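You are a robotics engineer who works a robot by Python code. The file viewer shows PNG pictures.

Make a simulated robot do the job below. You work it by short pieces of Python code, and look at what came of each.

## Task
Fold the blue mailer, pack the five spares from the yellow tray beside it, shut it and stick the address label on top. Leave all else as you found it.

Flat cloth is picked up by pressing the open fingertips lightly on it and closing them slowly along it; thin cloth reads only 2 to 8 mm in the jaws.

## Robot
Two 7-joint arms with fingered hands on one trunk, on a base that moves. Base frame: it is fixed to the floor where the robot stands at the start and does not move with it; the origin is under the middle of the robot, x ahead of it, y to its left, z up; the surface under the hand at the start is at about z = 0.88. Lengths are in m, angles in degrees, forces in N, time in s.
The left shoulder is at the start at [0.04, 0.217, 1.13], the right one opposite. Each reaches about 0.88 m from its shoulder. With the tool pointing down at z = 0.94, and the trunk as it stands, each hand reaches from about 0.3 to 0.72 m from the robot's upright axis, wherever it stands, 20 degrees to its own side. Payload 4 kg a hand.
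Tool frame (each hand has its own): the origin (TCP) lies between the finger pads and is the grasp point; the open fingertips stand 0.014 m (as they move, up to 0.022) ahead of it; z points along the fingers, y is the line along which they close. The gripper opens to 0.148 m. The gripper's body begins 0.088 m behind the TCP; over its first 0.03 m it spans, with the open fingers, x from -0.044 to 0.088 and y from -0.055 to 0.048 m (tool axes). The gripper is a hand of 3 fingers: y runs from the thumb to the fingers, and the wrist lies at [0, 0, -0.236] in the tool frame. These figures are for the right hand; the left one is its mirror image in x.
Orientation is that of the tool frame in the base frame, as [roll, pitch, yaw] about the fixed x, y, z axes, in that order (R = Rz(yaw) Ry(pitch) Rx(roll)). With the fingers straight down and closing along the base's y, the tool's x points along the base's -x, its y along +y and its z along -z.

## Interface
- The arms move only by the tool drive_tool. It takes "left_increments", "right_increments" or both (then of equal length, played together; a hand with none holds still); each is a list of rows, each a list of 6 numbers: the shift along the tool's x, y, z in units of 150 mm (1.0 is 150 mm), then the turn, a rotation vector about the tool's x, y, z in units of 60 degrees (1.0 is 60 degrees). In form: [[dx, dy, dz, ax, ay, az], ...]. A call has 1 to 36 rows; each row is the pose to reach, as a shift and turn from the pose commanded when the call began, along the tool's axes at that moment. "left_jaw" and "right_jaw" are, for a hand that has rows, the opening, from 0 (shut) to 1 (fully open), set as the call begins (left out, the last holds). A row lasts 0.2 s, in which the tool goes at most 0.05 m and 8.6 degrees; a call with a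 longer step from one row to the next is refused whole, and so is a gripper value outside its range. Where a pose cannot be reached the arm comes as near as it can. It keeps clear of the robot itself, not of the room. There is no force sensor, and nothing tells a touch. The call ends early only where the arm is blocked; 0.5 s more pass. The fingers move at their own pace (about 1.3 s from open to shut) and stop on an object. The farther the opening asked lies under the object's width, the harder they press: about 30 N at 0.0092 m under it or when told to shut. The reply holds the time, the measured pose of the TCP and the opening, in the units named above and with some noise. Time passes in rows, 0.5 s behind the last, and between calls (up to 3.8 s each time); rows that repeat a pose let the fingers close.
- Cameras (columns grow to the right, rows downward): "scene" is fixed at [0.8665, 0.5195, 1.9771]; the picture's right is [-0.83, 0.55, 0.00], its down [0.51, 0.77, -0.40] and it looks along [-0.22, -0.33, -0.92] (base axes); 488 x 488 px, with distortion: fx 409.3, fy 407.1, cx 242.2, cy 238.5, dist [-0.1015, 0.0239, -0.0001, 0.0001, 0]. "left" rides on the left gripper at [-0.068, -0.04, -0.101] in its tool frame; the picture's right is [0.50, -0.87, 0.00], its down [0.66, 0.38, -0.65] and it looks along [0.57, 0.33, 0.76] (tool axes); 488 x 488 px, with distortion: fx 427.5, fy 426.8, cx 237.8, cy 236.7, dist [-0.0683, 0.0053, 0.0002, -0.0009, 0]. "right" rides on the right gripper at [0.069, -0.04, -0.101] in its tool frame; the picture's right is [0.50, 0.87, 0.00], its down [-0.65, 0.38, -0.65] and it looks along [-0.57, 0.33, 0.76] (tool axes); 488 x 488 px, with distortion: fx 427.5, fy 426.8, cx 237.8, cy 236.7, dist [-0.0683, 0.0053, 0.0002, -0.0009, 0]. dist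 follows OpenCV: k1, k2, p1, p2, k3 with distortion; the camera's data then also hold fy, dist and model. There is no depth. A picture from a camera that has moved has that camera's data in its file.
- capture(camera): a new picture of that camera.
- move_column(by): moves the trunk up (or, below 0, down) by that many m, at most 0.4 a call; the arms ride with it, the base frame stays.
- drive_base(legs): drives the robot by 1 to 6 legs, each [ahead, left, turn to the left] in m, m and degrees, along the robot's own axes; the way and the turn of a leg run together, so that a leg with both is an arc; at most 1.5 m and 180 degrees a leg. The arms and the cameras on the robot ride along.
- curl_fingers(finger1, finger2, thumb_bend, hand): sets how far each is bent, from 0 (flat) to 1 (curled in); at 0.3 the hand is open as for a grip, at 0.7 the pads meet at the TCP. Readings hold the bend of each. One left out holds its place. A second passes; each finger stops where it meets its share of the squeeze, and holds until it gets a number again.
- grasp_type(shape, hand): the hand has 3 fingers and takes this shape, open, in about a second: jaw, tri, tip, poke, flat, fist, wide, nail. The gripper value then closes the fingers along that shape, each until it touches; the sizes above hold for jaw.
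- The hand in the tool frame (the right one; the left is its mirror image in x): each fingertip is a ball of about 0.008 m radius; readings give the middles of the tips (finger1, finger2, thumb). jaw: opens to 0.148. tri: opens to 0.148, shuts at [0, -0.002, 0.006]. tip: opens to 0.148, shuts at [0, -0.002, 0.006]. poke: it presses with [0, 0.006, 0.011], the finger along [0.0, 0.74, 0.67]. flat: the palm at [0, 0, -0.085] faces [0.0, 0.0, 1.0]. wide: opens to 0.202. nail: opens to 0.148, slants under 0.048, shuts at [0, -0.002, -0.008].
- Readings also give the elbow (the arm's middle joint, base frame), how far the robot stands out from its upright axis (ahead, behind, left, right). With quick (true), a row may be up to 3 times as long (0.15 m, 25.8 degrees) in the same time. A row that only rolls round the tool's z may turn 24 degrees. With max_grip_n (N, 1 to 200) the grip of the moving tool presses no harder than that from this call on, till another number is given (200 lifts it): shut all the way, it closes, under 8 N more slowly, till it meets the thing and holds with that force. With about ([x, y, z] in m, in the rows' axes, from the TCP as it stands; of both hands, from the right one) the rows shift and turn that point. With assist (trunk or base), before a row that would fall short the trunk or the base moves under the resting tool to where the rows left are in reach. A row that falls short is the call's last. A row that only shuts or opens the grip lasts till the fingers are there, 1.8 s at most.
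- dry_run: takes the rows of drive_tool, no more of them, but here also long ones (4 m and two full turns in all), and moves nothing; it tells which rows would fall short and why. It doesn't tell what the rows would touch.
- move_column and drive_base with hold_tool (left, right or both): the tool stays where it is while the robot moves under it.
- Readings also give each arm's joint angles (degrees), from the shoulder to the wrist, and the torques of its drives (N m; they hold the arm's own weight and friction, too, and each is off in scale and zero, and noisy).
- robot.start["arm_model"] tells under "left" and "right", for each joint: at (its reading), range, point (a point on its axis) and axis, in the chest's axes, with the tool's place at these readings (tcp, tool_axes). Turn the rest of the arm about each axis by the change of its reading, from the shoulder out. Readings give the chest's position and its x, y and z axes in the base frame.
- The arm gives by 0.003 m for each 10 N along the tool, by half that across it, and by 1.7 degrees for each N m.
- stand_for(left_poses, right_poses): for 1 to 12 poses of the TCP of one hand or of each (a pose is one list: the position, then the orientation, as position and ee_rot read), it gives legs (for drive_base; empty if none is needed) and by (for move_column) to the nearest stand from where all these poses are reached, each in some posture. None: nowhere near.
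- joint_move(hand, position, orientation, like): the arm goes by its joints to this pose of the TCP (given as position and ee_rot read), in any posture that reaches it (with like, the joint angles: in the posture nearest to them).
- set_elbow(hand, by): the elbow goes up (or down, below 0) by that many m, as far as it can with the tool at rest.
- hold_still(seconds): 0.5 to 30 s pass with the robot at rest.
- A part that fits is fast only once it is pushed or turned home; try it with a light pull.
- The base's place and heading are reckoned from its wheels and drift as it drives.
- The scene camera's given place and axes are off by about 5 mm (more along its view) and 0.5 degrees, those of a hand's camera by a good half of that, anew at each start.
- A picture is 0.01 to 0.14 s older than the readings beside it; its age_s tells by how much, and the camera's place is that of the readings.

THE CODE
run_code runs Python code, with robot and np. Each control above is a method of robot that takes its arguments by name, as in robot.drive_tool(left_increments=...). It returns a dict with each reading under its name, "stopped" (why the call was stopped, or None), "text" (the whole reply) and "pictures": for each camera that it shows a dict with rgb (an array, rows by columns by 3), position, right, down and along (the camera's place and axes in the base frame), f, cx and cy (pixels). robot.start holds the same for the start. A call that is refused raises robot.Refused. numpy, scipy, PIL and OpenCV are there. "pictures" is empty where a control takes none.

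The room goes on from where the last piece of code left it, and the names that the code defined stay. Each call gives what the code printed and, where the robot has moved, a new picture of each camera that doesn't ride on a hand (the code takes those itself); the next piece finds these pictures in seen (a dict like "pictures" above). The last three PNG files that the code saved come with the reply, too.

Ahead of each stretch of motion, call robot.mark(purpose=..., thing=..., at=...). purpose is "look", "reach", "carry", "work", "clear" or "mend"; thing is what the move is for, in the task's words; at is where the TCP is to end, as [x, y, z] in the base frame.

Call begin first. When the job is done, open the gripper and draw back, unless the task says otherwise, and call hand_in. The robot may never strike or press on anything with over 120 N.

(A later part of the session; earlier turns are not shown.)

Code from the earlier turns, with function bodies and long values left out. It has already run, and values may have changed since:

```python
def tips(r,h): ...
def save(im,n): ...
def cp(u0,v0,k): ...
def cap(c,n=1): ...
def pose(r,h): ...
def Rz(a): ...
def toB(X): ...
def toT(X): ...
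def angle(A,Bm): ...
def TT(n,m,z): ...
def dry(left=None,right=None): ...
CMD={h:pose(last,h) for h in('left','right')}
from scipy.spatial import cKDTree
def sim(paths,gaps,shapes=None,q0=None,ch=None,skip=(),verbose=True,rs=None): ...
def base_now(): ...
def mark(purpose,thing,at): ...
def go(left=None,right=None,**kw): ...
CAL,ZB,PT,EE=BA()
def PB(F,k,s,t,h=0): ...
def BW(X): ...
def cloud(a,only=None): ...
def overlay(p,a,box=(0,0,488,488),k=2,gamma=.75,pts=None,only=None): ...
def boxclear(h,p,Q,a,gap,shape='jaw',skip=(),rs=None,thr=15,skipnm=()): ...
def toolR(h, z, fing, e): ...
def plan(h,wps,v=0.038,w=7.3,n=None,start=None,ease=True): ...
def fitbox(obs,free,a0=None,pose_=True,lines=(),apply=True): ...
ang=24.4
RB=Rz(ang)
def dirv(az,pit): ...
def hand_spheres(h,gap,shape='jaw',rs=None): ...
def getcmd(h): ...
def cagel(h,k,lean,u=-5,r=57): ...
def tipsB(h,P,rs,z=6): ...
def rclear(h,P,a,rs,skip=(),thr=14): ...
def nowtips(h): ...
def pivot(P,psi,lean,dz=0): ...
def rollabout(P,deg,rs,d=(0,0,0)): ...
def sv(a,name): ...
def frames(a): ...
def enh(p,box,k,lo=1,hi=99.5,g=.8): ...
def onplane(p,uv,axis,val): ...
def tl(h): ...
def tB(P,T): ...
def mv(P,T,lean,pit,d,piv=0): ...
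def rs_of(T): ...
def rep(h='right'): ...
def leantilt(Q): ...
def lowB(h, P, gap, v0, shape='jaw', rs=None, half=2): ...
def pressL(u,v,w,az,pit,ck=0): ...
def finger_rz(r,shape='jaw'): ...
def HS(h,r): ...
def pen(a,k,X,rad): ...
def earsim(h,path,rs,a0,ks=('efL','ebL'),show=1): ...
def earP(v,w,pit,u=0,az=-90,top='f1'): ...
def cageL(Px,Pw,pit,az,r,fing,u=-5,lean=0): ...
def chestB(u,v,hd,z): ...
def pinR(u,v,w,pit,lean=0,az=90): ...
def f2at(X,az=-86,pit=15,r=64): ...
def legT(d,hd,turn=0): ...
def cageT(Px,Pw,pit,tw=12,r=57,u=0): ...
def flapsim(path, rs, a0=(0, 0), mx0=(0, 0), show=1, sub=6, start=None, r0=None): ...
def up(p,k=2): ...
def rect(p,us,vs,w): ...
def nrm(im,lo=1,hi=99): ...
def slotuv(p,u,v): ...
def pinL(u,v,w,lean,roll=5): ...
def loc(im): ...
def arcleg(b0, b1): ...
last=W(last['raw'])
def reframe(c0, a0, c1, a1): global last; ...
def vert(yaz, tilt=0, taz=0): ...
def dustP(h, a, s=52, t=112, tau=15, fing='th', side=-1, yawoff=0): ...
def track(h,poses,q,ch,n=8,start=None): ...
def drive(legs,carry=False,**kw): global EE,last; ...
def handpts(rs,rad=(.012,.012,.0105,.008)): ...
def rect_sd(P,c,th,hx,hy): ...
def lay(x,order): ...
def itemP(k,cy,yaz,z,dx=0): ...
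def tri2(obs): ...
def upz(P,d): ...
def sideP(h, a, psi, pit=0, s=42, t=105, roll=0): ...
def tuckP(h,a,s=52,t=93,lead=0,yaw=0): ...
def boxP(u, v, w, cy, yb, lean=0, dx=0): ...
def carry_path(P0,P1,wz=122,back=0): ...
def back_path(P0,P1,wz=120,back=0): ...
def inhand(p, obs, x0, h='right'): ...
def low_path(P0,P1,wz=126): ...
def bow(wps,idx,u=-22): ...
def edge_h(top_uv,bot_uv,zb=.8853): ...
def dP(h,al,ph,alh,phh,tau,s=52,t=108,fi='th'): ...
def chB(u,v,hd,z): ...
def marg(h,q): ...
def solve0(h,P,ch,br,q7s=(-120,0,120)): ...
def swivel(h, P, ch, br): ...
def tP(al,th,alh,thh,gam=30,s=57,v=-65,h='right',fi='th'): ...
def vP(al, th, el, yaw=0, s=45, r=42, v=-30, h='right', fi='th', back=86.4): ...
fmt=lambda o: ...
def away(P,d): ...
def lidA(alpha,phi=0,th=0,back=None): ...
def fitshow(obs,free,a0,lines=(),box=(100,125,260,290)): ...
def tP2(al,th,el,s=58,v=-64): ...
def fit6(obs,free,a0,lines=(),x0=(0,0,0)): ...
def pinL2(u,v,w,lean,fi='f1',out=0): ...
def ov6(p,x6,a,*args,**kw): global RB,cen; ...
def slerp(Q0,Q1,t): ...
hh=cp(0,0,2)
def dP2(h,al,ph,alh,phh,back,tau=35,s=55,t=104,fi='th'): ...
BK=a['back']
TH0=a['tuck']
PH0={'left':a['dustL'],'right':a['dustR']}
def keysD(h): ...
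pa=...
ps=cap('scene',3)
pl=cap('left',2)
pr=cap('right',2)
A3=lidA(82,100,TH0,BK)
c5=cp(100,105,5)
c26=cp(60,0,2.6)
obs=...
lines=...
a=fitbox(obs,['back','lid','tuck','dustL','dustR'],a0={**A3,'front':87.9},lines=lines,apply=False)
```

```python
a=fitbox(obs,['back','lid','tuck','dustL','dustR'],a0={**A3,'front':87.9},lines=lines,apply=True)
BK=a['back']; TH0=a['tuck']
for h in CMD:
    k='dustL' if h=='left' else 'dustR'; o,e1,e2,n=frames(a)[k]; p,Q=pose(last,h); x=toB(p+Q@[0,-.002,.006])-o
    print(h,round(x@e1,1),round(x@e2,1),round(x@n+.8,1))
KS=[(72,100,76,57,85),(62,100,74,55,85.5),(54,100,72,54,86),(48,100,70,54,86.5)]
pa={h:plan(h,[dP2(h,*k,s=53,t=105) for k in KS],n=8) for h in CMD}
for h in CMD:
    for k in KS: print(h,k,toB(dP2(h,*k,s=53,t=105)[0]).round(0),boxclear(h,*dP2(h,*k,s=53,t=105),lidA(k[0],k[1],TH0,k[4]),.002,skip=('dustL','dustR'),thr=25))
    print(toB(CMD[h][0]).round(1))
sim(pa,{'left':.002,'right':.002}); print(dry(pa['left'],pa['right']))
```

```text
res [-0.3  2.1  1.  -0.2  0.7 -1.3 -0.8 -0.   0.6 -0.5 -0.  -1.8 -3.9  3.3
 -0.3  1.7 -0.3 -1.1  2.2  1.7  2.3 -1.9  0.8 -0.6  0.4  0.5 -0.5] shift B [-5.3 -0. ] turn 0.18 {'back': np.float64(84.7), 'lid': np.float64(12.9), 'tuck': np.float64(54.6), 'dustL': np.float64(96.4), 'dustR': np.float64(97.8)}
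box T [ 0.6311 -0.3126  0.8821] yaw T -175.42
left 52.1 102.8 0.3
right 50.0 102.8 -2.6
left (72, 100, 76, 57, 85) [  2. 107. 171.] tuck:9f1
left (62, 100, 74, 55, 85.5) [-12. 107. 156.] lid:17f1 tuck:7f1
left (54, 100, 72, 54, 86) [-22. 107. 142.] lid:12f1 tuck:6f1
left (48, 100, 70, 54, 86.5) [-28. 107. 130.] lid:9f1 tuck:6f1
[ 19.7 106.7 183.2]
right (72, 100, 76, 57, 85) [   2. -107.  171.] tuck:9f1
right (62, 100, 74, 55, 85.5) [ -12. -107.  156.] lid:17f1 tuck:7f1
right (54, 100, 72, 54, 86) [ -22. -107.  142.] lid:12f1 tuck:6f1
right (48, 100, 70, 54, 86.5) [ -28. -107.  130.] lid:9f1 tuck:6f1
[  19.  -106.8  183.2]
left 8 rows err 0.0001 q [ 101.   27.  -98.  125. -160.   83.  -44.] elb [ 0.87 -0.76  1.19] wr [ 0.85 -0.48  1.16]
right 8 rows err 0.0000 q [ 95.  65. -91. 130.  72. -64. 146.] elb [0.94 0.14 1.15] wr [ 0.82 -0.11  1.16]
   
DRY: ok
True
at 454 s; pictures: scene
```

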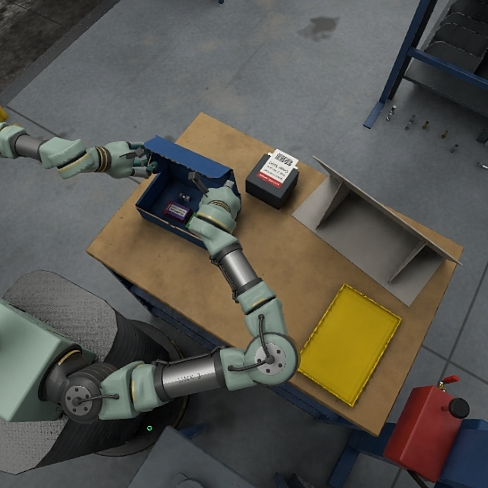

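```python
pa={h:plan(h,[dP2(h,*k,s=51.5,t=103.5) for k in KS],n=8) for h in CMD}
mark('work','lid of the blue mailer (lower it, dust flaps inside)',pa['right'][-1][0])
r=go(left=pa['left'],right=pa['right'],max_grip_n=22)
ps=cap('scene',3); pl=cap('left',2); pr=cap('right',2)
A3=lidA(48,97,TH0,86.5)
save(overlay(ps,A3,(100,105,290,260),5),'s.png')
save(overlay(pl,A3,(0,0,488,330),2),'l.png'); save(overlay(pr,A3,(0,0,488,330),2),'r.png')
for h in CMD: rep(h)
```

```text
left B [-25.2 110.4 131.7] err [0.5 2.9 1.4] ang 0.7 gap 0.004 q [  97.   28.  -92.  125. -162.   88.  -50.] elbT [ 0.87 -0.76  1.17]
right B [ -24.1 -109.5  133.6] err [ 1.6 -2.   3.3] ang 1.1 gap 0.0018 q [102.  65. -99. 130.  70. -61. 148.] elbT [0.94 0.14 1.16]
[[-21.8, 114.5, 130.4], [-23.1, 112.8, 121.8], [-27.3, 98.0, 125.6]] [0.73, 0.7, 0.67] F [-3.9  6.3  2.4] other [ -24.1 -109.5  133.6] []
[[-18.6, -114.8, 133.3], [-21.6, -112.4, 124.6], [-24.8, -98.5, 128.1]] [0.73, 0.7, 0.69] F [-10.2  -9.1  10.7] other [-25.2 110.4 131.7] []
at 456 s; pictures: scene, s.png, l.png, r.png
```

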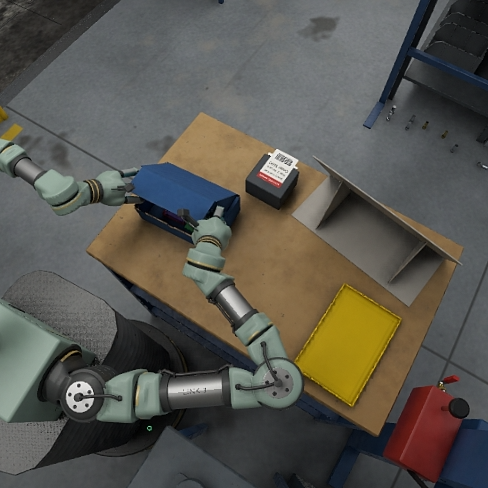

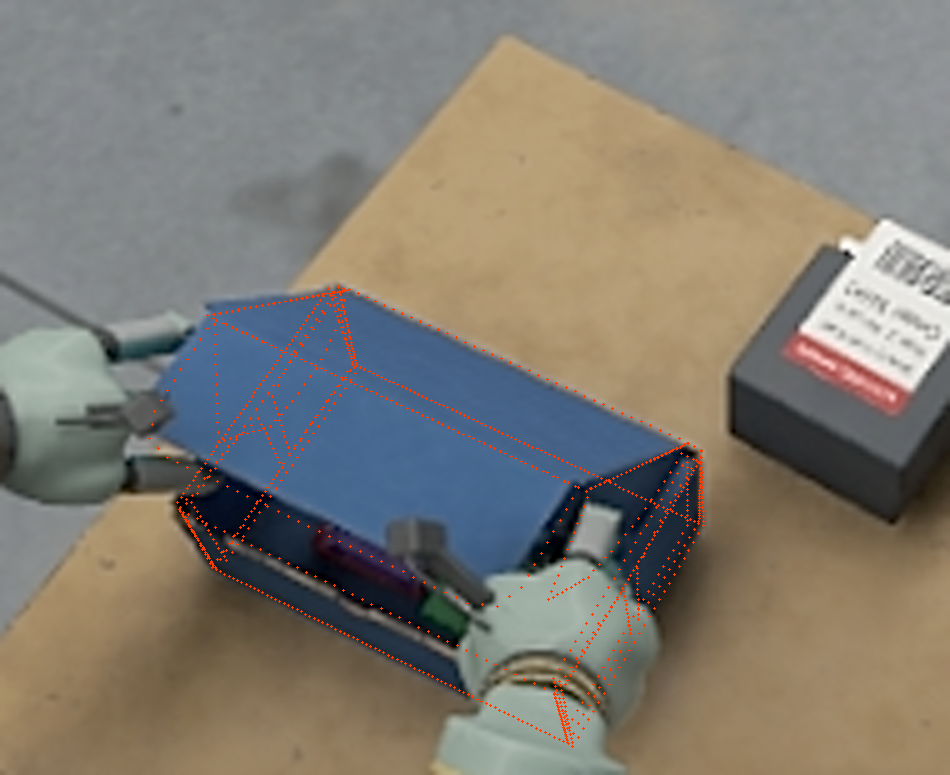

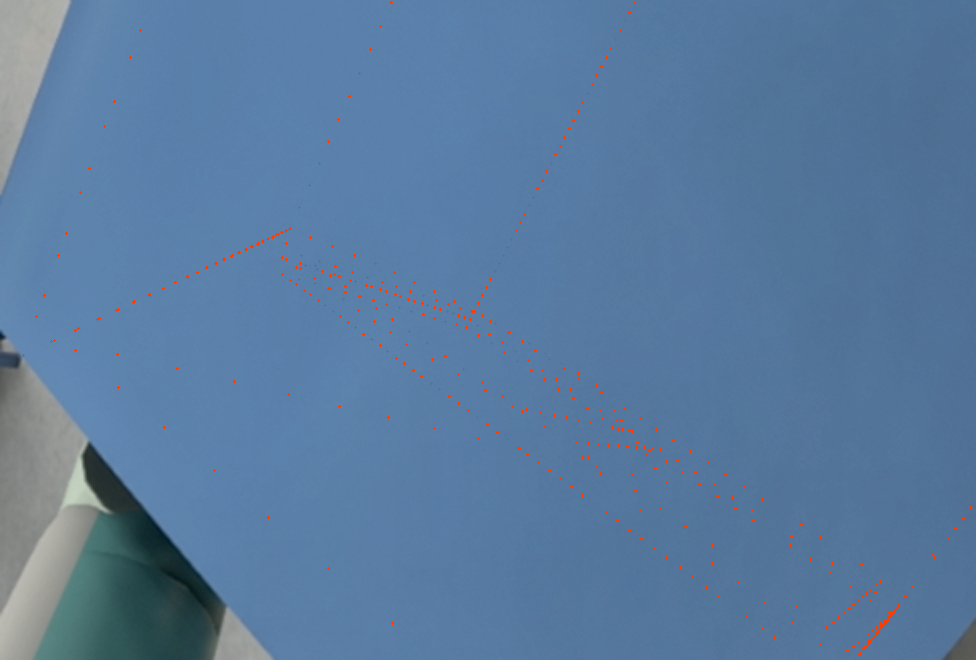

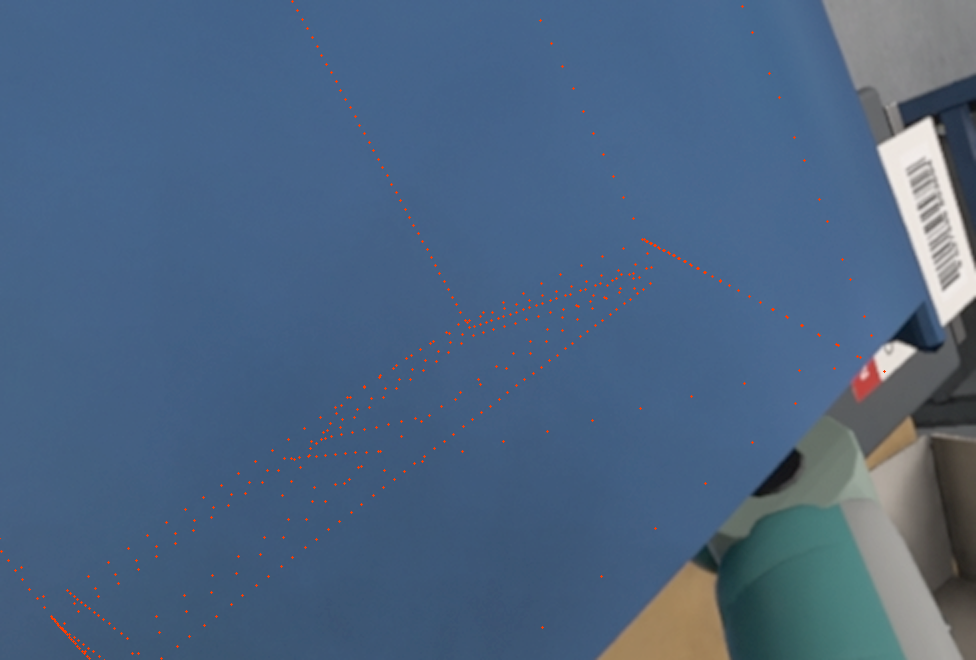

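```python
ps=cap('scene',12)
save(enh(ps,(205,180,255,240),16,lo=.5,hi=75,g=.7),'s.png')
save(enh(ps,(120,150,190,225),12,lo=.5,hi=90,g=.7),'s2.png')
save(np.hstack([enh(pl,(0,244,488,488),1),enh(pr,(0,244,488,488),1)]),'h.png')
```

```text
at 456 s; pictures: s.png, s2.png, h.png
```

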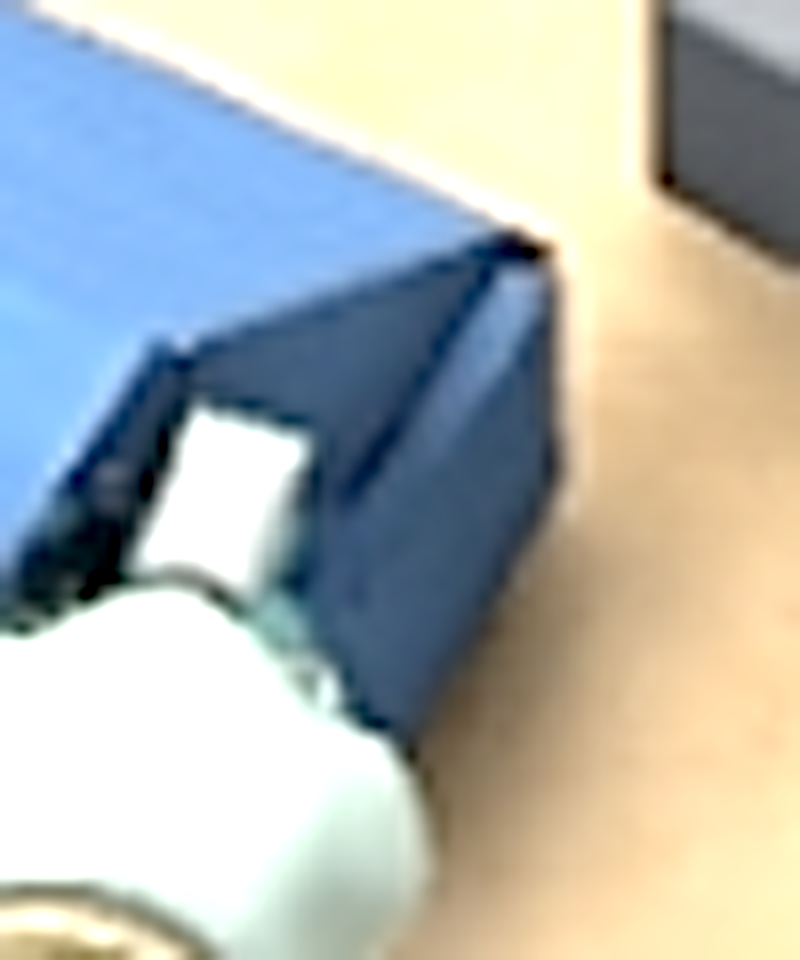

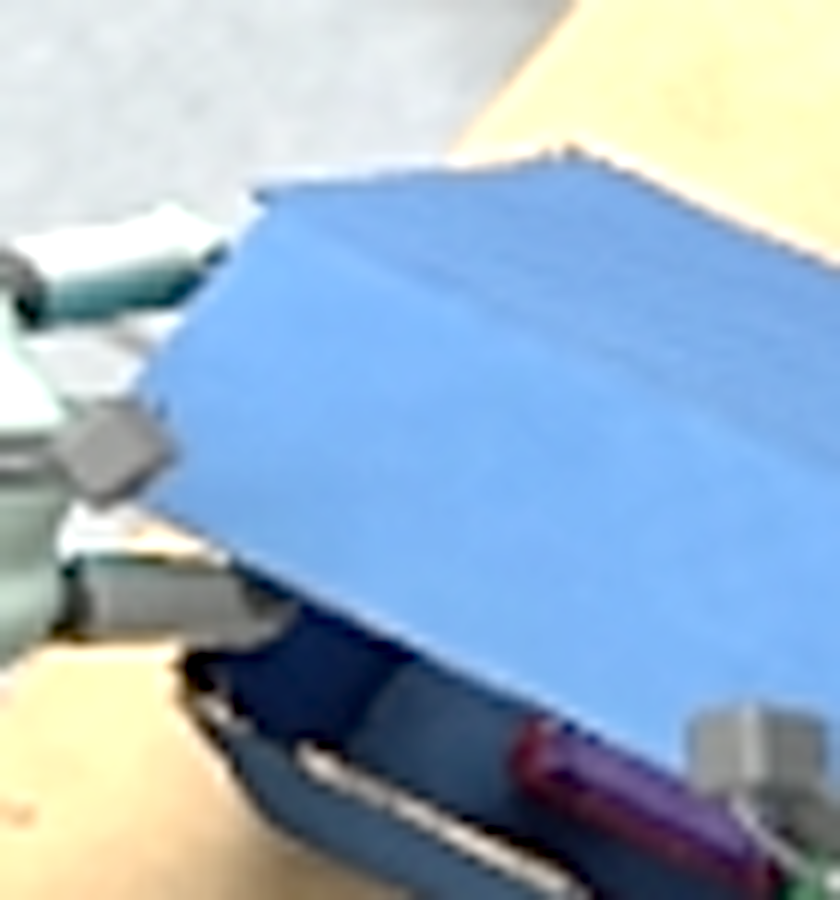

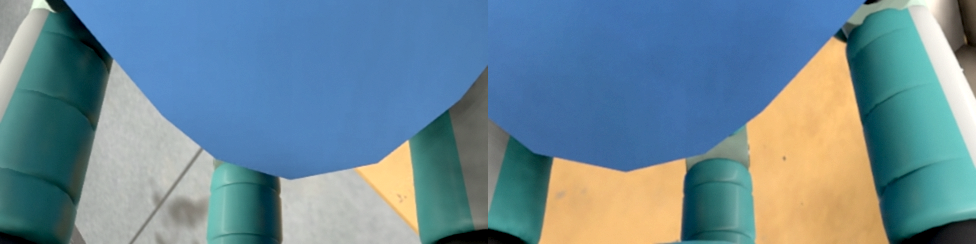

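```python
c16=cp(205,180,16); c12=cp(120,150,12)
obs=[('lid',154,112,ps,c12(253,193)),('lid',0,112,ps,c12(570,152)),('front',82.5,120,ps,c12(183,668)),('base',-79.5,123,ps,c12(275,830)),('lid',154,-112,ps,c16(185,355)),('lid',0,-112,ps,c16(512,235)),('base',79.5,-123,ps,c16(562,478)),
('lid',154,-112,pr,hh(940,340))]
lines=[('tuck',(77,88),(77,-88),ps,c12(230,555)),('tuck',(77,88),(77,-88),ps,c12(540,715)),('front',(82.5,120),(82.5,-120),ps,c12(570,890))]
a=fitbox(obs,['back','lid','tuck'],a0={**A3,'front':87.9},lines=lines,apply=False); print(180-a['back']-a['lid'])
for al,alh,phh in ((42,68,54),(38,66,54),(38,68,50),(38,72,52),(36,70,50)):
    pa={h:plan(h,[dP2(h,al,99,alh,phh,87,s=51.5,t=103.5)],n=4) for h in CMD}
    print(al,alh,phh,toB(pa['left'][-1][0]).round(0),boxclear('left',*pa['left'][-1],lidA(al+2,97,TH0,87),.002,skip=('dustL','dustR'),thr=25))
    sim(pa,{'left':.002,'right':.002}); dry(pa['left'],pa['right'])
```

```text
res [-0.3 -0.   1.2  0.9 -0.   1.2 -1.  -0.8  0.1 -0.8 -0.5 -0.2 -0.   0.4
 -0.   0.  -0.3  0.3  1.2] shift B [-0.3  1.7] turn -0.18 {'back': np.float64(89.5), 'lid': np.float64(39.7), 'tuck': np.float64(49.9)}
50.81337685504817
42 68 54 [-30. 108. 119.] lid:10f1 tuck:9f1 efL:22f2 outL:17f2 topL:15f2 inL:17f2
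left 4 rows err 0.0049 q [ 117.   21. -120.  126. -160.   67.  -20.] elb [ 0.88 -0.73  1.28] wr [ 0.85 -0.48  1.14]
right 4 rows err 0.0001 q [ 94.  66. -93. 132.  66. -62. 148.] elb [0.94 0.14 1.14] wr [ 0.82 -0.11  1.14]
   
DRY: ok
38 66 54 [-33. 108. 111.] lid:8f1 tuck:9f1 efL:14f2 outL:9f2 topL:8f2 inL:9f2
left 4 rows err 0.0178 q [ 119.   20. -123.  126. -160.   65.  -17.] elb [ 0.89 -0.72  1.29] wr [ 0.85 -0.49  1.14]
right 4 rows err 0.0000 q [ 91.  66. -92. 133.  60. -61. 150.] elb [0.94 0.15 1.13] wr [ 0.83 -0.11  1.12]
   
DRY: left hand would fall short: row 3, 4 (row 3: joint 5 at its end (1 is at the shoulder); short by 0.005 m and 1.0 degrees; another posture of the arm reaches the last pose; with assist the robot looks for a place from which the rows are in reach)
left fingertips at the last pose, as now bent (base frame): [[0.818, -0.104, 0.993], [0.818, -0.102, 0.983], [0.816, -0.087, 0.987]]
right fingertips at the last pose, as now bent (base frame): [[0.709, 0.094, 0.992], [0.712, 0.093, 0.983], [0.721, 0.083, 0.987]]
38 68 50 [-32. 108. 111.] lid:6f1 tuck:8f1 efL:15f2 outL:9f2 topL:8f2 inL:9f2
left 4 rows err 0.0044 q [ 113.   24. -116.  126. -160.   67.  -28.] elb [ 0.88 -0.75  1.25] wr [ 0.85 -0.49  1.14]
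right 4 rows err 0.0000 q [ 94.  66. -94. 130.  67. -58. 141.] elb [0.95 0.15 1.14] wr [ 0.82 -0.1   1.13]
   
DRY: ok
38 72 52 [-32. 108. 111.] lid:4f1 tuck:2th efL:15f2 outL:9f2 topL:8f2 inL:10f2
left 4 rows err 0.0001 q [  99.   28.  -97.  125. -159.   81.  -46.] elb [ 0.87 -0.76  1.18] wr [ 0.84 -0.49  1.14]
right 4 rows err 0.0001 q [ 96.  65. -94. 129.  73. -61. 142.] elb [0.94 0.14 1.15] wr [ 0.81 -0.11  1.14]
   
DRY: ok
36 70 50 [-33. 108. 107.] lid:3f1 tuck:4th efL:11f2 outL:5f2 topL:4f2 inL:6f2
left 4 rows err 0.0001 q [ 104.   27. -106.  126. -160.   75.  -39.] elb [ 0.87 -0.76  1.2 ] wr [ 0.85 -0.49  1.14]
right 4 rows err 0.0000 q [ 95.  66. -94. 130.  70. -58. 140.] elb [0.94 0.15 1.14] wr [ 0.82 -0.1   1.14]
   
DRY: ok
at 456 s; pictures: scene
```

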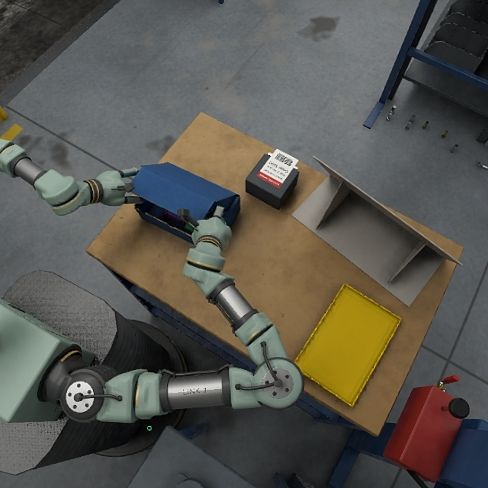

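```python
a=fitbox(obs,['back','lid','tuck'],a0={**A3,'front':87.9},lines=lines,apply=True); BK=89; TH0=50
for h in CMD:
    k='dustL' if h=='left' else 'dustR'; o,e1,e2,n=frames({**a,'dustL':97,'dustR':97})[k]
    for p,Q in (pose(last,h),CMD[h]):
        x=toB(p+Q@[0,-.002,.006])-o; print(h,round(x@e1,1),round(x@e2,1),round(x@n+.8,1))
```

```text
res [-0.3 -0.   1.2  0.9 -0.   1.2 -1.  -0.8  0.1 -0.8 -0.5 -0.2 -0.   0.4
 -0.   0.  -0.3  0.3  1.2] shift B [-0.3  1.7] turn -0.18 {'back': np.float64(89.5), 'lid': np.float64(39.7), 'tuck': np.float64(49.9)}
box T [ 0.6316 -0.3143  0.8821] yaw T -175.61
left 51.7 98.8 1.5
left 53.4 98.0 4.3
right 48.8 99.1 -0.8
right 52.4 97.6 0.8
at 456 s; pictures: none, as the robot has not moved
```

```python
def minclear(h,p,Q,a,gap,skip=(),rs=None,shape='jaw',cl=None):
    Hs,nm=hand_spheres(h,gap,shape,rs); X=p+Hs[:,:3]@Q.T; best=(99,'')
    for k,c in (cl or cloud(a)).items():
        if k in skip: continue
        d=(cKDTree(c).query(X)[0]-Hs[:,3])*1000-.8; i=d.argmin()
        if d[i]<best[0]: best=(round(d[i],1),k+':'+nm[i])
    return best
h='left'
for al,alh,phh in ((42,68,54),(41,68,52),(40,68,51),(42,70,54)):
    P=dP2(h,al,99,alh,phh,89,s=52.5,t=98.5)
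    print(al,alh,phh,toB(P[0]).round(0),'shut',boxclear(h,*P,lidA(al+1,97,50,89),.002,skip=('dustL',),thr=12))
    for g in (.016,.022):
        Po=(P[0]+RB@[0,.005,0.002],P[1]); print('   open',g,boxclear(h,*Po,lidA(al+1,88,50,89),g,thr=12))
P=dP2(h,42,99,68,54,89,s=52.5,t=98.5); Po=(P[0]+RB@[0,.005,0.002],P[1]); print((RB.T@P[1][:,2]).round(2))
for d in ([-1,0,0],[-1,.2,.2],[-1,.3,.4],[-1,.5,.8],[-1,0,.5]):
    d=np.array(d)/np.linalg.norm(d)
    print(d.round(2),[minclear(h,Po[0]+RB@d*x,Po[1],lidA(44,88,50,89),.02) for x in (.012,.024,.036,.05)])
```

```text
42 68 54 [-30. 108. 115.] shut lid:8f1 tuck:8body topL:11f2
   open 0.016 lid:6f1 tuck:11body dustL:-8f1 outL:11f2tip topL:10f2tip
   open 0.022 lid:6f1 tuck:11f1 dustL:-9f1 outL:10f2tip topL:9f2tip
41 68 52 [-31. 108. 113.] shut lid:7f1 tuck:8body outL:11f2 topL:10f2 inL:11f2
   open 0.016 lid:5f1 tuck:11f1 dustL:-8f1 outL:9f2tip topL:9f2tip inL:12f2tip
   open 0.022 lid:4f1 tuck:10f1 dustL:-9f1 outL:8f2tip topL:7f2tip inL:12f2tip
40 68 51 [-31. 108. 111.] shut lid:6f1 tuck:8body outL:9f2 topL:8f2 inL:9f2
   open 0.016 lid:4f1 tuck:11f1 dustL:-9f1 outL:7f2tip topL:7f2tip inL:10f2tip
   open 0.022 lid:3f1 tuck:10f1 dustL:-8f1 outL:6f2tip topL:6f2tip inL:10f2tip
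42 70 54 [-30. 108. 115.] shut lid:7f1 tuck:6body topL:12f2
   open 0.016 lid:6f1 tuck:9body dustL:-8f1 outL:11f2tip topL:10f2tip
   open 0.022 lid:5f1 tuck:9body dustL:-9f1 outL:10f2tip topL:9f2tip
[ 0.74 -0.34 -0.59]
[-1.  0.  0.] [(np.float64(-8.3), 'dustL:f1'), (np.float64(-8.8), 'dustL:f1'), (np.float64(-6.7), 'dustL:f1'), (np.float64(3.0), 'dustL:f1tip')]
[-0.96  0.19  0.19] [(np.float64(-8.2), 'dustL:f1'), (np.float64(-6.8), 'dustL:f1'), (np.float64(-5.4), 'dustL:f1tip'), (np.float64(5.9), 'dustL:f1tip')]
[-0.89  0.27  0.36] [(np.float64(-7.2), 'dustL:f1'), (np.float64(-5.3), 'dustL:f1tip'), (np.float64(-2.6), 'dustL:f1tip'), (np.float64(8.3), 'dustL:f1tip')]
[-0.73  0.36  0.58] [(np.float64(-7.1), 'dustL:f1tip'), (np.float64(-3.2), 'dustL:f1tip'), (np.float64(1.3), 'dustL:f1tip'), (np.float64(10.0), 'dustL:f1tip')]
[-0.89  0.    0.45] [(np.float64(-8.2), 'dustL:f1'), (np.float64(-8.7), 'dustL:f1'), (np.float64(-4.9), 'dustL:f1tip'), (np.float64(3.4), 'tuck:f1')]
at 456 s; pictures: none, as the robot has not moved
```

```python
def percl(h,p,Q,cl,gap,rs=None,keys=None):
    Hs,nm=hand_spheres(h,gap,'jaw',rs); X=p+Hs[:,:3]@Q.T; o={}
    for k,c in cl.items():
        if keys and k not in keys: continue
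        d=(cKDTree(c).query(X)[0]-Hs[:,3])*1000-.8
        for g in set(n[:2] for n in nm):
            m=min(x for x,n in zip(d,nm) if n[:2]==g)
            if m<8: o[k+':'+g]=round(float(m))
    return o
h='left'; cl=cloud(lidA(44,88.5,50,89))
p,Q=pose(last,h); print('now',percl(h,p,Q,cloud(lidA(50.8,97,50,89.5)),.003))
P=dP2(h,42,99,68,54,89,s=52.5,t=98.5)
for g in (.024,.032,.04):
    for dv in (.010,.016,.022):
        print(g,dv,percl(h,P[0]+RB@[-.003,dv,.003],P[1],cl,g))
```

```text
now {'dustL:f2': 0, 'dustL:th': -1, 'dustL:f1': -9}
0.024 0.01 {'dustL:th': 7, 'dustL:f1': -6}
0.024 0.016 {'dustL:th': 1, 'dustL:f1': 0}
0.024 0.022 {'dustL:th': -5, 'dustL:f1': 6}
0.032 0.01 {'dustL:f1': -6}
0.032 0.016 {'dustL:th': 4, 'dustL:f1': 0}
0.032 0.022 {'dustL:th': -2, 'dustL:f1': 6}
0.04 0.01 {'dustL:f1': -6}
0.04 0.016 {'dustL:th': 6, 'dustL:f1': 0}
0.04 0.022 {'dustL:th': 0, 'dustL:f1': 6}
at 456 s; pictures: none, as the robot has not moved
```

```python
def tipz(gap):
    Hs,nm=hand_spheres('right',gap); return {n:(Hs[i,:3]*1000).round(1) for i,n in enumerate(nm) if n.endswith('tip')}
for g in (.03,.034,.05,.06,.07): print(g,tipz(g))
def vP2(al,th,el,s,v=10,back=88,ft=(0,22,12),lean=0,off=9.6):
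    z=dirv(0,el); z=z*np.cos(np.radians(lean))+np.array([0,-1,0])*np.sin(np.radians(lean)); Q=toolR('right',z,'th',dirv(0,el-90)); X=PB(frames(lidA(al,88.5,th,back)),'tuck',s,v,-off)
    return BW(X)-Q@np.array(ft)/1000,Q
def bP(az,pit,v=10,w=62,gapu=1.5,ft=(0,14,11),back=88):
    z=dirv(az,pit); Q=toolR('left',z,'th',[0,0,-1]); X=PB(frames(lidA(45,88.5,50,back)),'back',w,v,-9.6-gapu)
    return BW(X)-Q@np.array(ft)/1000,Q
print(toB(TT(.34,-.152,.954)),toB(TT(.34,-.19,.954)),toB(TT(.457,-.152,.954)))
```

```text
0.03 {'f1tip': array([20.8, 12. ,  6. ]), 'f2tip': array([-20.8,  12. ,   6. ]), 'thtip': array([  0., -24.,   6.])}
0.034 {'f1tip': array([22.5, 13. ,  6. ]), 'f2tip': array([-22.5,  13. ,   6. ]), 'thtip': array([  0., -26.,   6.])}
0.05 {'f1tip': array([29.4, 17. ,  6. ]), 'f2tip': array([-29.4,  17. ,   6. ]), 'thtip': array([  0., -34.,   6.])}
0.06 {'f1tip': array([33.8, 19.5,  6. ]), 'f2tip': array([-33.8,  19.5,   6. ]), 'thtip': array([  0., -39.,   6.])}
0.07 {'f1tip': array([38.1, 22. ,  6. ]), 'f2tip': array([-38.1,  22. ,   6. ]), 'thtip': array([  0., -44.,   6.])}
[ 278.28096457 -184.19523976   71.92380682] [ 281.1928439  -146.30697036   71.92380682] [ 161.62497718 -175.22971656   71.92380682]
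at 456 s; pictures: none, as the robot has not moved
```

```python
FT=(0,21,9)
keysT=[(45,50,85,56),(42,75,80,52),(38,103,76,47),(22,103,62,47)]
RP=[vP2(al,th,el,s,ft=FT) for al,th,el,s in keysT]
for k,P in zip(keysT,RP): print(k,toB(P[0]).round(0),percl('right',*P,cloud(lidA(k[0],88.5,k[1],88)),.066))
Pend=(BW([-50,10,86+9])-toolR('right',dirv(0,105),'th',dirv(0,15))@[0,-.042,.009],toolR('right',dirv(0,105),'th',dirv(0,15)))
print(toB(Pend[0]).round(0),percl('right',*Pend,cloud(lidA(0,88.5,88,88)),.066))
def labP(az,pit,pt): Q=toolR('left',dirv(az,pit),'th',[0,0,-1]); return BW(pt)-Q@[0,-.002,.006],Q
LP=[bP(190,45),labP(215,38,[266,-165,72]),labP(215,38,[255,-150,130]),labP(215,45,[45,0,110])]
print(percl('left',*LP[0],cloud(lidA(45,88.5,50,88)),.034))
for u0,v0,zc in ((60,525,1.127),(90,520,1.127),(60,525,1.2)):
    ch=chB(u0,v0,-90,zc); print('stand',u0,v0,zc,toT(BW([u0,v0,0])).round(3))
    q,e=solve0('right',RP[0],ch,-1); out=track('right',RP+[Pend],q,ch,start=RP[0])
    for q,e,P_ in out: print('  R',q.round(0),'%.4f'%e,'elb',toB(P_[3]).round(0))
    q,e=solve0('left',LP[0],ch,1); out=track('left',LP,q,ch,start=LP[0])
    for q,e,P_ in out: print('  L',q.round(0),'%.4f'%e,'elb',toB(P_[3]).round(0))
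```

```text
(45, 50, 85, 56) [-63.  10. 208.] {'lid:th': 5, 'tuck:f2': 3, 'tuck:th': 5, 'tuck:f1': 3}
(42, 75, 80, 52) [-62.  10. 179.] {'lid:th': -5, 'tuck:f2': 3, 'tuck:th': 4, 'tuck:f1': 3}
(38, 103, 76, 47) [-49.  10. 154.] {'lid:th': -5, 'tuck:f2': 2, 'tuck:f1': 2}
(22, 103, 62, 47) [-63.  10. 114.] {'lid:th': -6, 'tuck:f2': 2, 'tuck:f1': 2}
[-88.  10. 115.] {'lid:th': 5}
{'back:f1': 2, 'lid:f1': 7}
stand 60 525 1.127 [ 0.612 -0.842  0.882]
  R [ 105.   27.  -77.   85.  155. -135. -158.] 0.0001 elb [-296.  159.  339.]
  R [  97.   29.  -70.   89.  149. -132. -159.] 0.0000 elb [-312.  157.  298.]
  R [  90.   29.  -64.   91.  144. -130. -159.] 0.0000 elb [-313.  154.  261.]
  R [  73.   34.  -47.   95.  138. -125. -167.] 0.0000 elb [-341.  177.  174.]
  R [ 100.   23.  -88.   90.  148. -141. -149.] 0.0000 elb [-271.  142.  309.]
  L [  72.   41.  -68.  105. -104.   71.  138.] 0.0000 elb [496. 202. 169.]
  L [ 73.  43. -62.  71. -97.  67. 124.] 0.0000 elb [504. 206. 177.]
  L [ 79.  44. -63.  77. -98.  71. 131.] 0.0001 elb [512. 208. 207.]
  L [  65.   23.  -48.  116. -150.  103.  168.] 0.0000 elb [400. 165. 119.]
stand 90 520 1.127 [ 0.582 -0.84   0.882]
  R [ 105.   31.  -78.   87.  156. -135. -159.] 0.0001 elb [-291.  165.  338.]
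  R [  97.   34.  -70.   91.  151. -132. -160.] 0.0000 elb [-306.  164.  297.]
  R [  90.   34.  -64.   93.  146. -130. -160.] 0.0000 elb [-307.  161.  260.]
  R [  71.   37.  -44.   96.  141. -128. -168.] 0.0000 elb [-330.  184.  169.]
  R [ 100.   27.  -88.   93.  149. -143. -149.] 0.0000 elb [-268.  147.  306.]
  L [  72.   37.  -67.  106. -109.   72.  143.] 0.0000 elb [506. 185. 161.]
  L [  71.   41.  -60.   75. -102.   67.  130.] 0.0000 elb [525. 197. 169.]
  L [  77.   42.  -61.   80. -103.   70.  137.] 0.0001 elb [533. 196. 199.]
  L [  64.   18.  -48.  115. -155.  106.  168.] 0.0001 elb [399. 152. 113.]
stand 60 525 1.2 [ 0.612 -0.842  0.882]
  R [  95.   29.  -74.   91.  144. -130. -158.] 0.0000 elb [-307.  153.  355.]
  R [  86.   31.  -67.   94.  139. -128. -160.] 0.0000 elb [-319.  156.  311.]
  R [  79.   30.  -61.   95.  134. -127. -161.] 0.0000 elb [-316.  158.  273.]
  R [  59.   29.  -37.   97.  130. -132. -168.] 0.0000 elb [-321.  193.  171.]
  R [  88.   23.  -83.   92.  139. -142. -147.] 0.0000 elb [-274.  138.  313.]
  L [  63.   40.  -68.  103. -108.   66.  135.] 0.0000 elb [492. 215. 198.]
  L [ 65.  41. -59.  68. -96.  63. 119.] 0.0000 elb [495. 213. 209.]
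  L [ 70.  44. -60.  77. -99.  65. 129.] 0.0001 elb [510. 216. 236.]
  L [  56.   25.  -50.  116. -153.   95.  168.] 0.0001 elb [407. 191. 143.]
at 456 s; pictures: none, as the robot has not moved
```

```python
def vP3(al,th,el,s,v=10,back=88,r=42,tz=9,lean=0,off=9.6):
    z=dirv(0,el); z=z*np.cos(np.radians(lean))+np.array([0,-1,0])*np.sin(np.radians(lean)); Q=toolR('right',z,'th',dirv(0,el+90)); X=PB(frames(lidA(al,88.5,th,back)),'tuck',s,v,-off)
    return BW(X)-Q@np.array([0,-r,tz])/1000,Q
def bP(az,pit,v=10,w=62,gapu=1.5,r=26,tz=9,back=88):
    z=dirv(az,pit); Q=toolR('left',z,'th',[0,0,1]); X=PB(frames(lidA(45,88.5,50,back)),'back',w,v,-9.6-gapu)
    return BW(X)-Q@np.array([0,-r,tz])/1000,Q
keysT=[(45,50,80,56),(42,75,74,52),(38,103,72,47),(22,103,57,47)]
RP=[vP3(al,th,el,s,tz=6) for al,th,el,s in keysT]
for k,P in zip(keysT,RP): print(k,toB(P[0]).round(0),percl('right',*P,cloud(lidA(k[0],88.5,k[1],88)),.066))
Qe=toolR('right',dirv(0,100),'th',dirv(0,190)); Pend=(BW([-50,10,86+9])-Qe@[0,.021,.006],Qe)
print(toB(Pend[0]).round(0),percl('right',*Pend,cloud(lidA(0,88.5,88,88)),.066))
def labP(az,pit,pt,up=1): Q=toolR('left',dirv(az,pit),'th',[0,0,up]); return BW(pt)-Q@[0,-.002,.006],Q
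LP=[bP(190,45,tz=6),labP(208,22,[266,-170,72]),labP(208,22,[255,-150,130]),labP(208,28,[45,0,110])]
print(percl('left',*LP[0],cloud(lidA(45,88.5,50,88)),.034))
for u0,v0,zc in ((60,525,1.127),(110,515,1.127)):
    ch=chB(u0,v0,-90,zc); print('stand',u0,v0,zc,toT(BW([u0,v0,0])).round(3))
    q,e=solve0('right',RP[0],ch,-1); out=track('right',RP+[Pend],q,ch,start=RP[0])
    for q,e,P_ in out: print('  R',q.round(0),'%.4f'%e,'elb',toB(P_[3]).round(0))
    q,e=solve0('left',LP[0],ch,1); out=track('left',LP,q,ch,start=LP[0])
    for q,e,P_ in out: print('  L',q.round(0),'%.4f'%e,'elb',toB(P_[3]).round(0))
```

```text
(45, 50, 80, 56) [-43.  10. 210.] {'lid:f2': 7, 'lid:f1': 7, 'tuck:f2': 7, 'tuck:th': 0, 'tuck:f1': 7}
(42, 75, 74, 52) [-42.  10. 184.] {'lid:f2': -4, 'lid:f1': -4, 'tuck:f2': 2, 'tuck:th': 0, 'tuck:f1': 2}
(38, 103, 72, 47) [-29.  10. 158.] {'lid:f2': -5, 'lid:f1': -5, 'tuck:th': 0}
(22, 103, 57, 47) [-45.  10. 124.] {'front:th': 6, 'lid:f2': -5, 'lid:f1': -5, 'tuck:th': 0}
[-70.  10. 105.] {'lid:f2': 2, 'lid:f1': 2}
{'back:th': 2, 'lid:th': 5}
stand 60 525 1.127 [ 0.612 -0.842  0.882]
  R [ 114.   28.  -92.   85.  152. -112.    6.] 0.0001 elb [-300.  176.  381.]
  R [ 106.   32.  -86.   89.  147. -108.    5.] 0.0000 elb [-324.  172.  340.]
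  R [ 101.   32.  -83.   91.  142. -106.    5.] 0.0000 elb [-324.  166.  314.]
  R [ 87.  41. -71.  95. 137. -95.  -6.] 0.0000 elb [-373.  189.  241.]
  R [ 106.   23.  -98.   90.  142. -120.   17.] 0.0000 elb [-271.  149.  339.]
  L [  73.   43.  -72.  105. -102.   67.  -42.] 0.0000 elb [502. 206. 174.]
  L [ 65.  41. -54.  61. -75.  66. -83.] 0.0000 elb [497. 212. 141.]
  L [ 69.  45. -55.  72. -78.  64. -71.] 0.0001 elb [518. 222. 165.]
  L [  69.   39.  -66.  119. -130.   54.    3.] 0.0000 elb [485. 200. 149.]
stand 110 515 1.127 [ 0.561 -0.836  0.882]
  R [ 115.   35.  -94.   89.  154. -113.    3.] 0.0001 elb [-290.  188.  380.]
  R [ 108.   39.  -88.   92.  149. -109.    1.] 0.0000 elb [-312.  187.  341.]
  R [ 102.   39.  -84.   95.  144. -106.    2.] 0.0000 elb [-313.  180.  315.]
  R [ 88.  48. -73.  97. 141. -96. -10.] 0.0000 elb [-357.  207.  247.]
  R [ 107.   30.  -99.   96.  141. -120.   15.] 0.0000 elb [-266.  158.  338.]
  L [  74.   37.  -73.  107. -108.   66.  -33.] 0.0000 elb [522. 175. 170.]
  L [ 63.  40. -54.  70. -80.  59. -72.] 0.0000 elb [541. 202. 129.]
  L [ 67.  43. -54.  80. -84.  58. -60.] 0.0001 elb [558. 207. 154.]
  L [  68.   31.  -67.  119. -140.   59.    9.] 0.0000 elb [492. 167. 138.]
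at 456 s; pictures: none, as the robot has not moved
```

```python
KL=(42,99,68,54,89)
PE={h:dP2(h,*KL,s=52.5,t=98.5) for h in CMD}
pa1={h:plan(h,[PE[h]],n=3) for h in CMD}
bN=base_now(); bB=toB(TT(bN[0],bN[1],ZB)); hd=bN[2]-(ang-24.4); hd=(hd+180)%360-180; print(bB.round(0),hd)
Rrel=RB@Rz(90+hd)@RB.T   # from stand B (heading -90) to the present heading
QhR=Rrel@vP3(45,50,80,56,lean=12)[1]; QhL=Rrel@bP(195,45)[1]
pa2={}
for h,sg,Qh,Ph in(('left',1,QhL,[-75,205,262]),('right',-1,QhR,[-75,-190,262])):
    p,Q=PE[h]; m=np.array([1,sg,1])/1000
    w1=(p+RB@(m*[-3,14,3]),Q); w2=(p+RB@(m*[-30,25,19]),Q); w3=(p+RB@(m*[-52,58,36]),slerp(Q,Qh,.04)); w4=(p+RB@(m*[-55,92,75]),slerp(Q,Qh,.3 if h=='left' else .2)); w5=(p+RB@(m*[-48,95,125]),slerp(Q,Qh,.65 if h=='left' else .55))
    pa2[h]=[(p+RB@(m*[0,4,0]),Q),w1]+plan(h,[w2,w3,w4,w5,(BW(Ph),Qh)],start=w1,w=7.6)
    print(h,len(pa2[h]),angle(Q,Qh))
    for al in (44,56):
        cl=cloud(lidA(al,88.5,50,89)); print('  ',al,[ '%d%s'%(lambda x:(x[0],x[1][:2]+x[1].split(':')[1][:3]))(minclear(h,*P,None,.034,cl=cl)) if minclear(h,*P,None,.034,cl=cl)[0]<40 else '-' for P in pa2[h]])
q,_,_=sim(pa1,{'left':.002,'right':.002}); sim(pa2,{'left':.034,'right':.034},q0=q)
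dry(pa1['left']+pa2['left'],pa1['right']+pa2['right'])
```

```text
[-569.   99.    0.] 1.0735570309846025
left 17 80.6340663843646
   44 ['-8duf1', '-2duf1t', '2duf1t', '20dutht', '39tuth', '-', '-', '-', '-', '-', '-', '-', '-', '-', '-', '-', '-']
   56 ['-9duf1', '-2duf1t', '1duf1t', '21duf1t', '-', '-', '-', '-', '-', '-', '-', '-', '-', '-', '-', '-', '-']
right 25 140.2197006849079
   44 ['-8duf1', '-2duf1t', '1duf1t', '21dutht', '-', '-', '-', '-', '-', '-', '-', '-', '-', '-', '-', '-', '-', '-', '-', '-', '-', '-', '-', '-', '-']
   56 ['-9duf1', '-2duf1t', '0duf1t', '23duf1t', '-', '-', '-', '-', '-', '-', '-', '-', '-', '-', '-', '-', '-', '-', '-', '-', '-', '-', '-', '-', '-']
left 3 rows err 0.0064 q [ 116.   22. -119.  126. -160.   67.  -21.] elb [ 0.88 -0.73  1.27] wr [ 0.85 -0.48  1.14]
right 3 rows err 0.0000 q [ 95.  65. -94. 132.  64. -62. 150.] elb [0.94 0.14 1.14] wr [ 0.82 -0.11  1.13]
   
left 17 rows err 0.0066 q [108.  48. -82. 104. -82.  76. -38.] elb [ 0.96 -0.86  1.22] wr [ 0.78 -0.67  1.31]
right 25 rows err 0.0000 q [ 114.   54.  -79.   95.  153. -129.    4.] elb [0.91 0.1  1.23] wr [ 0.74 -0.07  1.37]
   
DRY: ok
at 456 s; pictures: scene
```

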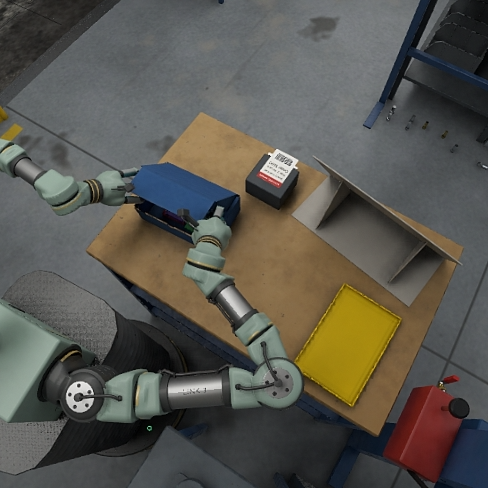

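```python
PE={'left':dP2('left',42,99,69.5,53,89,s=52.5,t=98.5),'right':dP2('right',42,99,68,54,89,s=52.5,t=98.5)}
pa1={h:plan(h,[PE[h]],n=3) for h in CMD}
mark('work','lid of the blue mailer (lower it, dust flaps inside)',PE['right'][0])
r=go(left=pa1['left'],right=pa1['right'])
ps0=cap('scene',3)
for h in CMD: rep(h)
save(overlay(ps0,lidA(43,97,50,89),(100,125,290,270),5),'s.png')
```

```text
left B [-29.9 109.8 115.9] err [0.3 1.5 1.1] ang 0.7 gap 0.004 q [  97.   28.  -95.  127. -165.   86.  -48.] elbT [ 0.87 -0.77  1.17]
right B [ -29.1 -110.2  117.1] err [ 1.2 -2.   2.4] ang 1.0 gap 0.0016 q [ 100.   65. -100.  132.   62.  -60.  153.] elbT [0.94 0.15 1.15]
[[-26.4, 113.8, 114.7], [-28.5, 111.3, 105.6], [-32.1, 97.4, 109.7]] [0.73, 0.7, 0.67] F [-3.5  5.1  2.3] other [ -29.1 -110.2  117.1] []
[[-23.6, -115.5, 116.9], [-26.4, -113.1, 108.2], [-29.6, -99.2, 111.6]] [0.73, 0.7, 0.69] F [-7.9 -7.3  9.2] other [-29.9 109.8 115.9] []
at 457 s; pictures: scene, s.png
```

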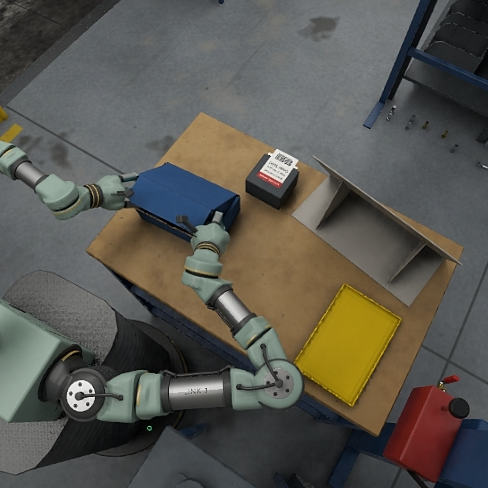

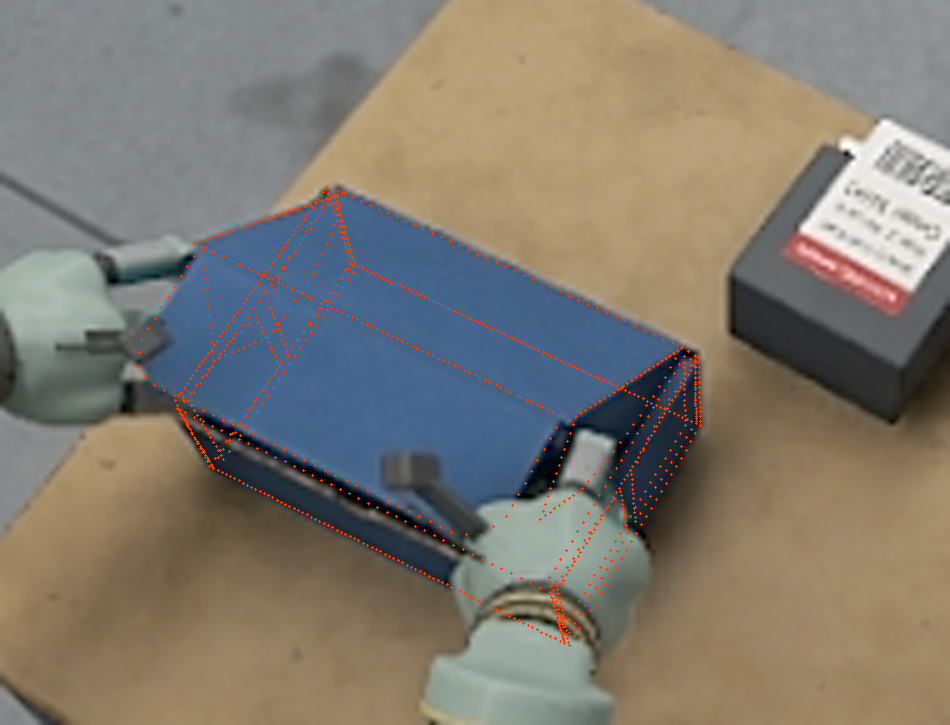

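```python
pa2={}
for h,sg,Qh,Ph in(('left',1,QhL,[-75,215,262]),('right',-1,QhR,[-75,-175,262])):
    p,Q=PE[h]; m=np.array([1,sg,1])/1000
    w1=(p+RB@(m*[-3,15,3]),Q); w2=(p+RB@(m*[-30,27,19]),Q); w3=(p+RB@(m*[-52,58,36]),slerp(Q,Qh,.06)); w4=(p+RB@(m*[-55,92,75]),slerp(Q,Qh,.3 if h=='left' else .25)); w5=(p+RB@(m*[-48,92,125]),slerp(Q,Qh,.65 if h=='left' else .6))
    pa2[h]=[(p+RB@(m*[0,4,1]),Q),(p+RB@(m*[-1,10,2]),Q),w1]+plan(h,[w2,w3,w4,w5,(BW(Ph),Qh)],start=w1,w=8.0)
    cl=cloud(lidA(50,88.5,50,89)); print(h,len(pa2[h]),[int(minclear(h,*P,None,.034,cl=cl)[0]) for P in pa2[h]])
sim(pa2,{'left':.034,'right':.034})
if dry(pa2['left'],pa2['right']):
    mark('clear','dust flaps of the blue mailer',pa2['right'][-1][0])
    r=go(left=pa2['left'],right=pa2['right'],left_jaw=.034/.202,right_jaw=.034/.148)
    ps=cap('scene',6); pl=cap('left',2); pr=cap('right',2)
    save(overlay(ps,lidA(43,88.5,50,89),(100,125,290,270),5),'s.png')
    save(np.hstack([enh(pl,(0,0,488,488),1),enh(pr,(0,0,488,488),1)]),'h.png')
```

```text
left 17 [-9, -6, -2, 3, 21, 45, 56, 59, 59, 60, 64, 70, 77, 85, 93, 99, 99]
right 25 [-9, -6, -1, 2, 20, 47, 56, 62, 66, 66, 65, 65, 66, 67, 68, 70, 70, 71, 71, 71, 71, 70, 69, 68, 67]
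left 17 rows err 0.0001 q [106.  49. -79. 103. -83.  79. -40.] elb [ 0.96 -0.87  1.21] wr [ 0.79 -0.68  1.31]
right 25 rows err 0.0001 q [ 115.   53.  -81.   97.  153. -127.    5.] elb [0.9  0.1  1.24] wr [ 0.74 -0.09  1.37]
   
DRY: ok
left B [-73.9 216.6 263.3] err [1.1 1.6 1.3] ang 0.2 gap 0.0347 q [ 97.  47. -64. 103. -93.  89. -39.] elbT [ 0.94 -0.86  1.17]
right B [ -74.7 -174.2  262.6] err [0.3 0.8 0.6] ang 0.3 gap 0.0348 q [ 122.   53.  -90.   96.  152. -120.   -1.] elbT [0.92 0.1  1.26]
at 463 s; pictures: scene, s.png, h.png
```

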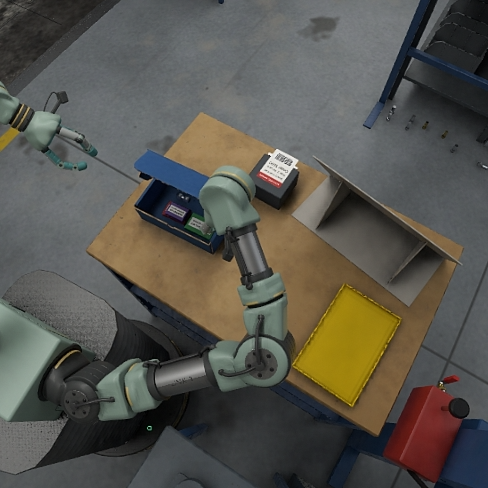

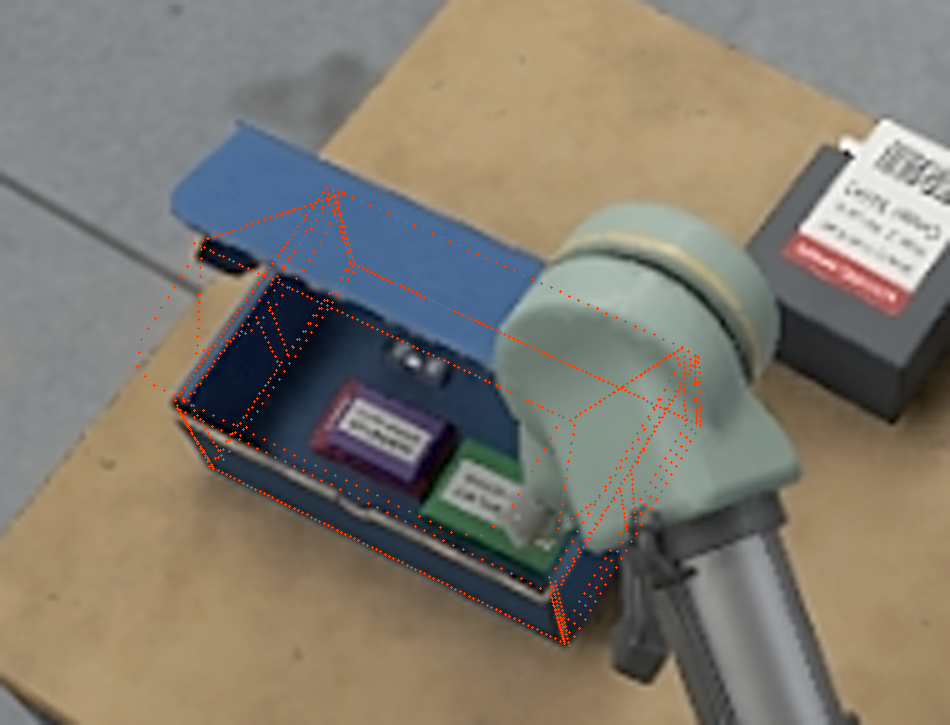

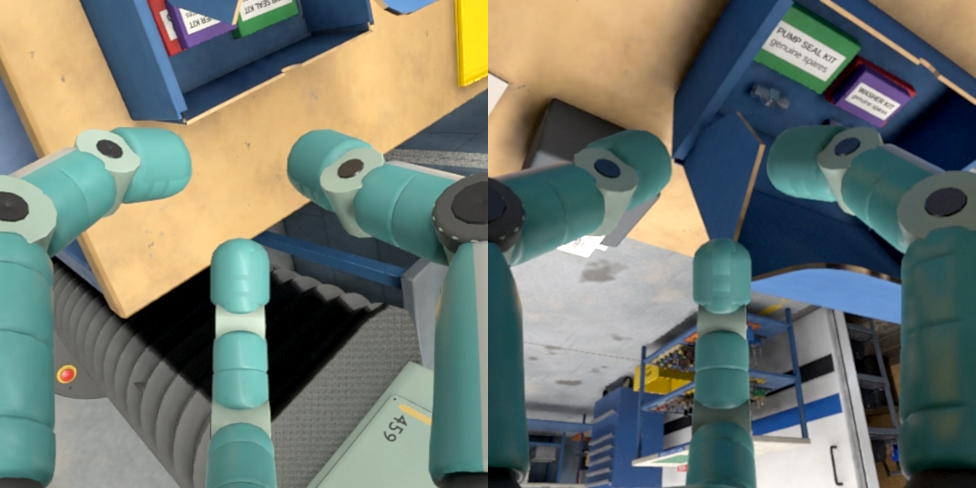

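```python
ps=cap('scene',12); pl=cap('left',4); pr=cap('right',4)
A4=lidA(68,88.5,50,89)
save(overlay(ps,A4,(120,135,200,225),11),'s.png')
save(enh(pr,(150,0,400,260),3.8,g=.6),'r.png'); save(enh(pl,(100,0,400,140),3.2,g=.7),'l.png')
```

```text
at 463 s; pictures: s.png, r.png, l.png
```

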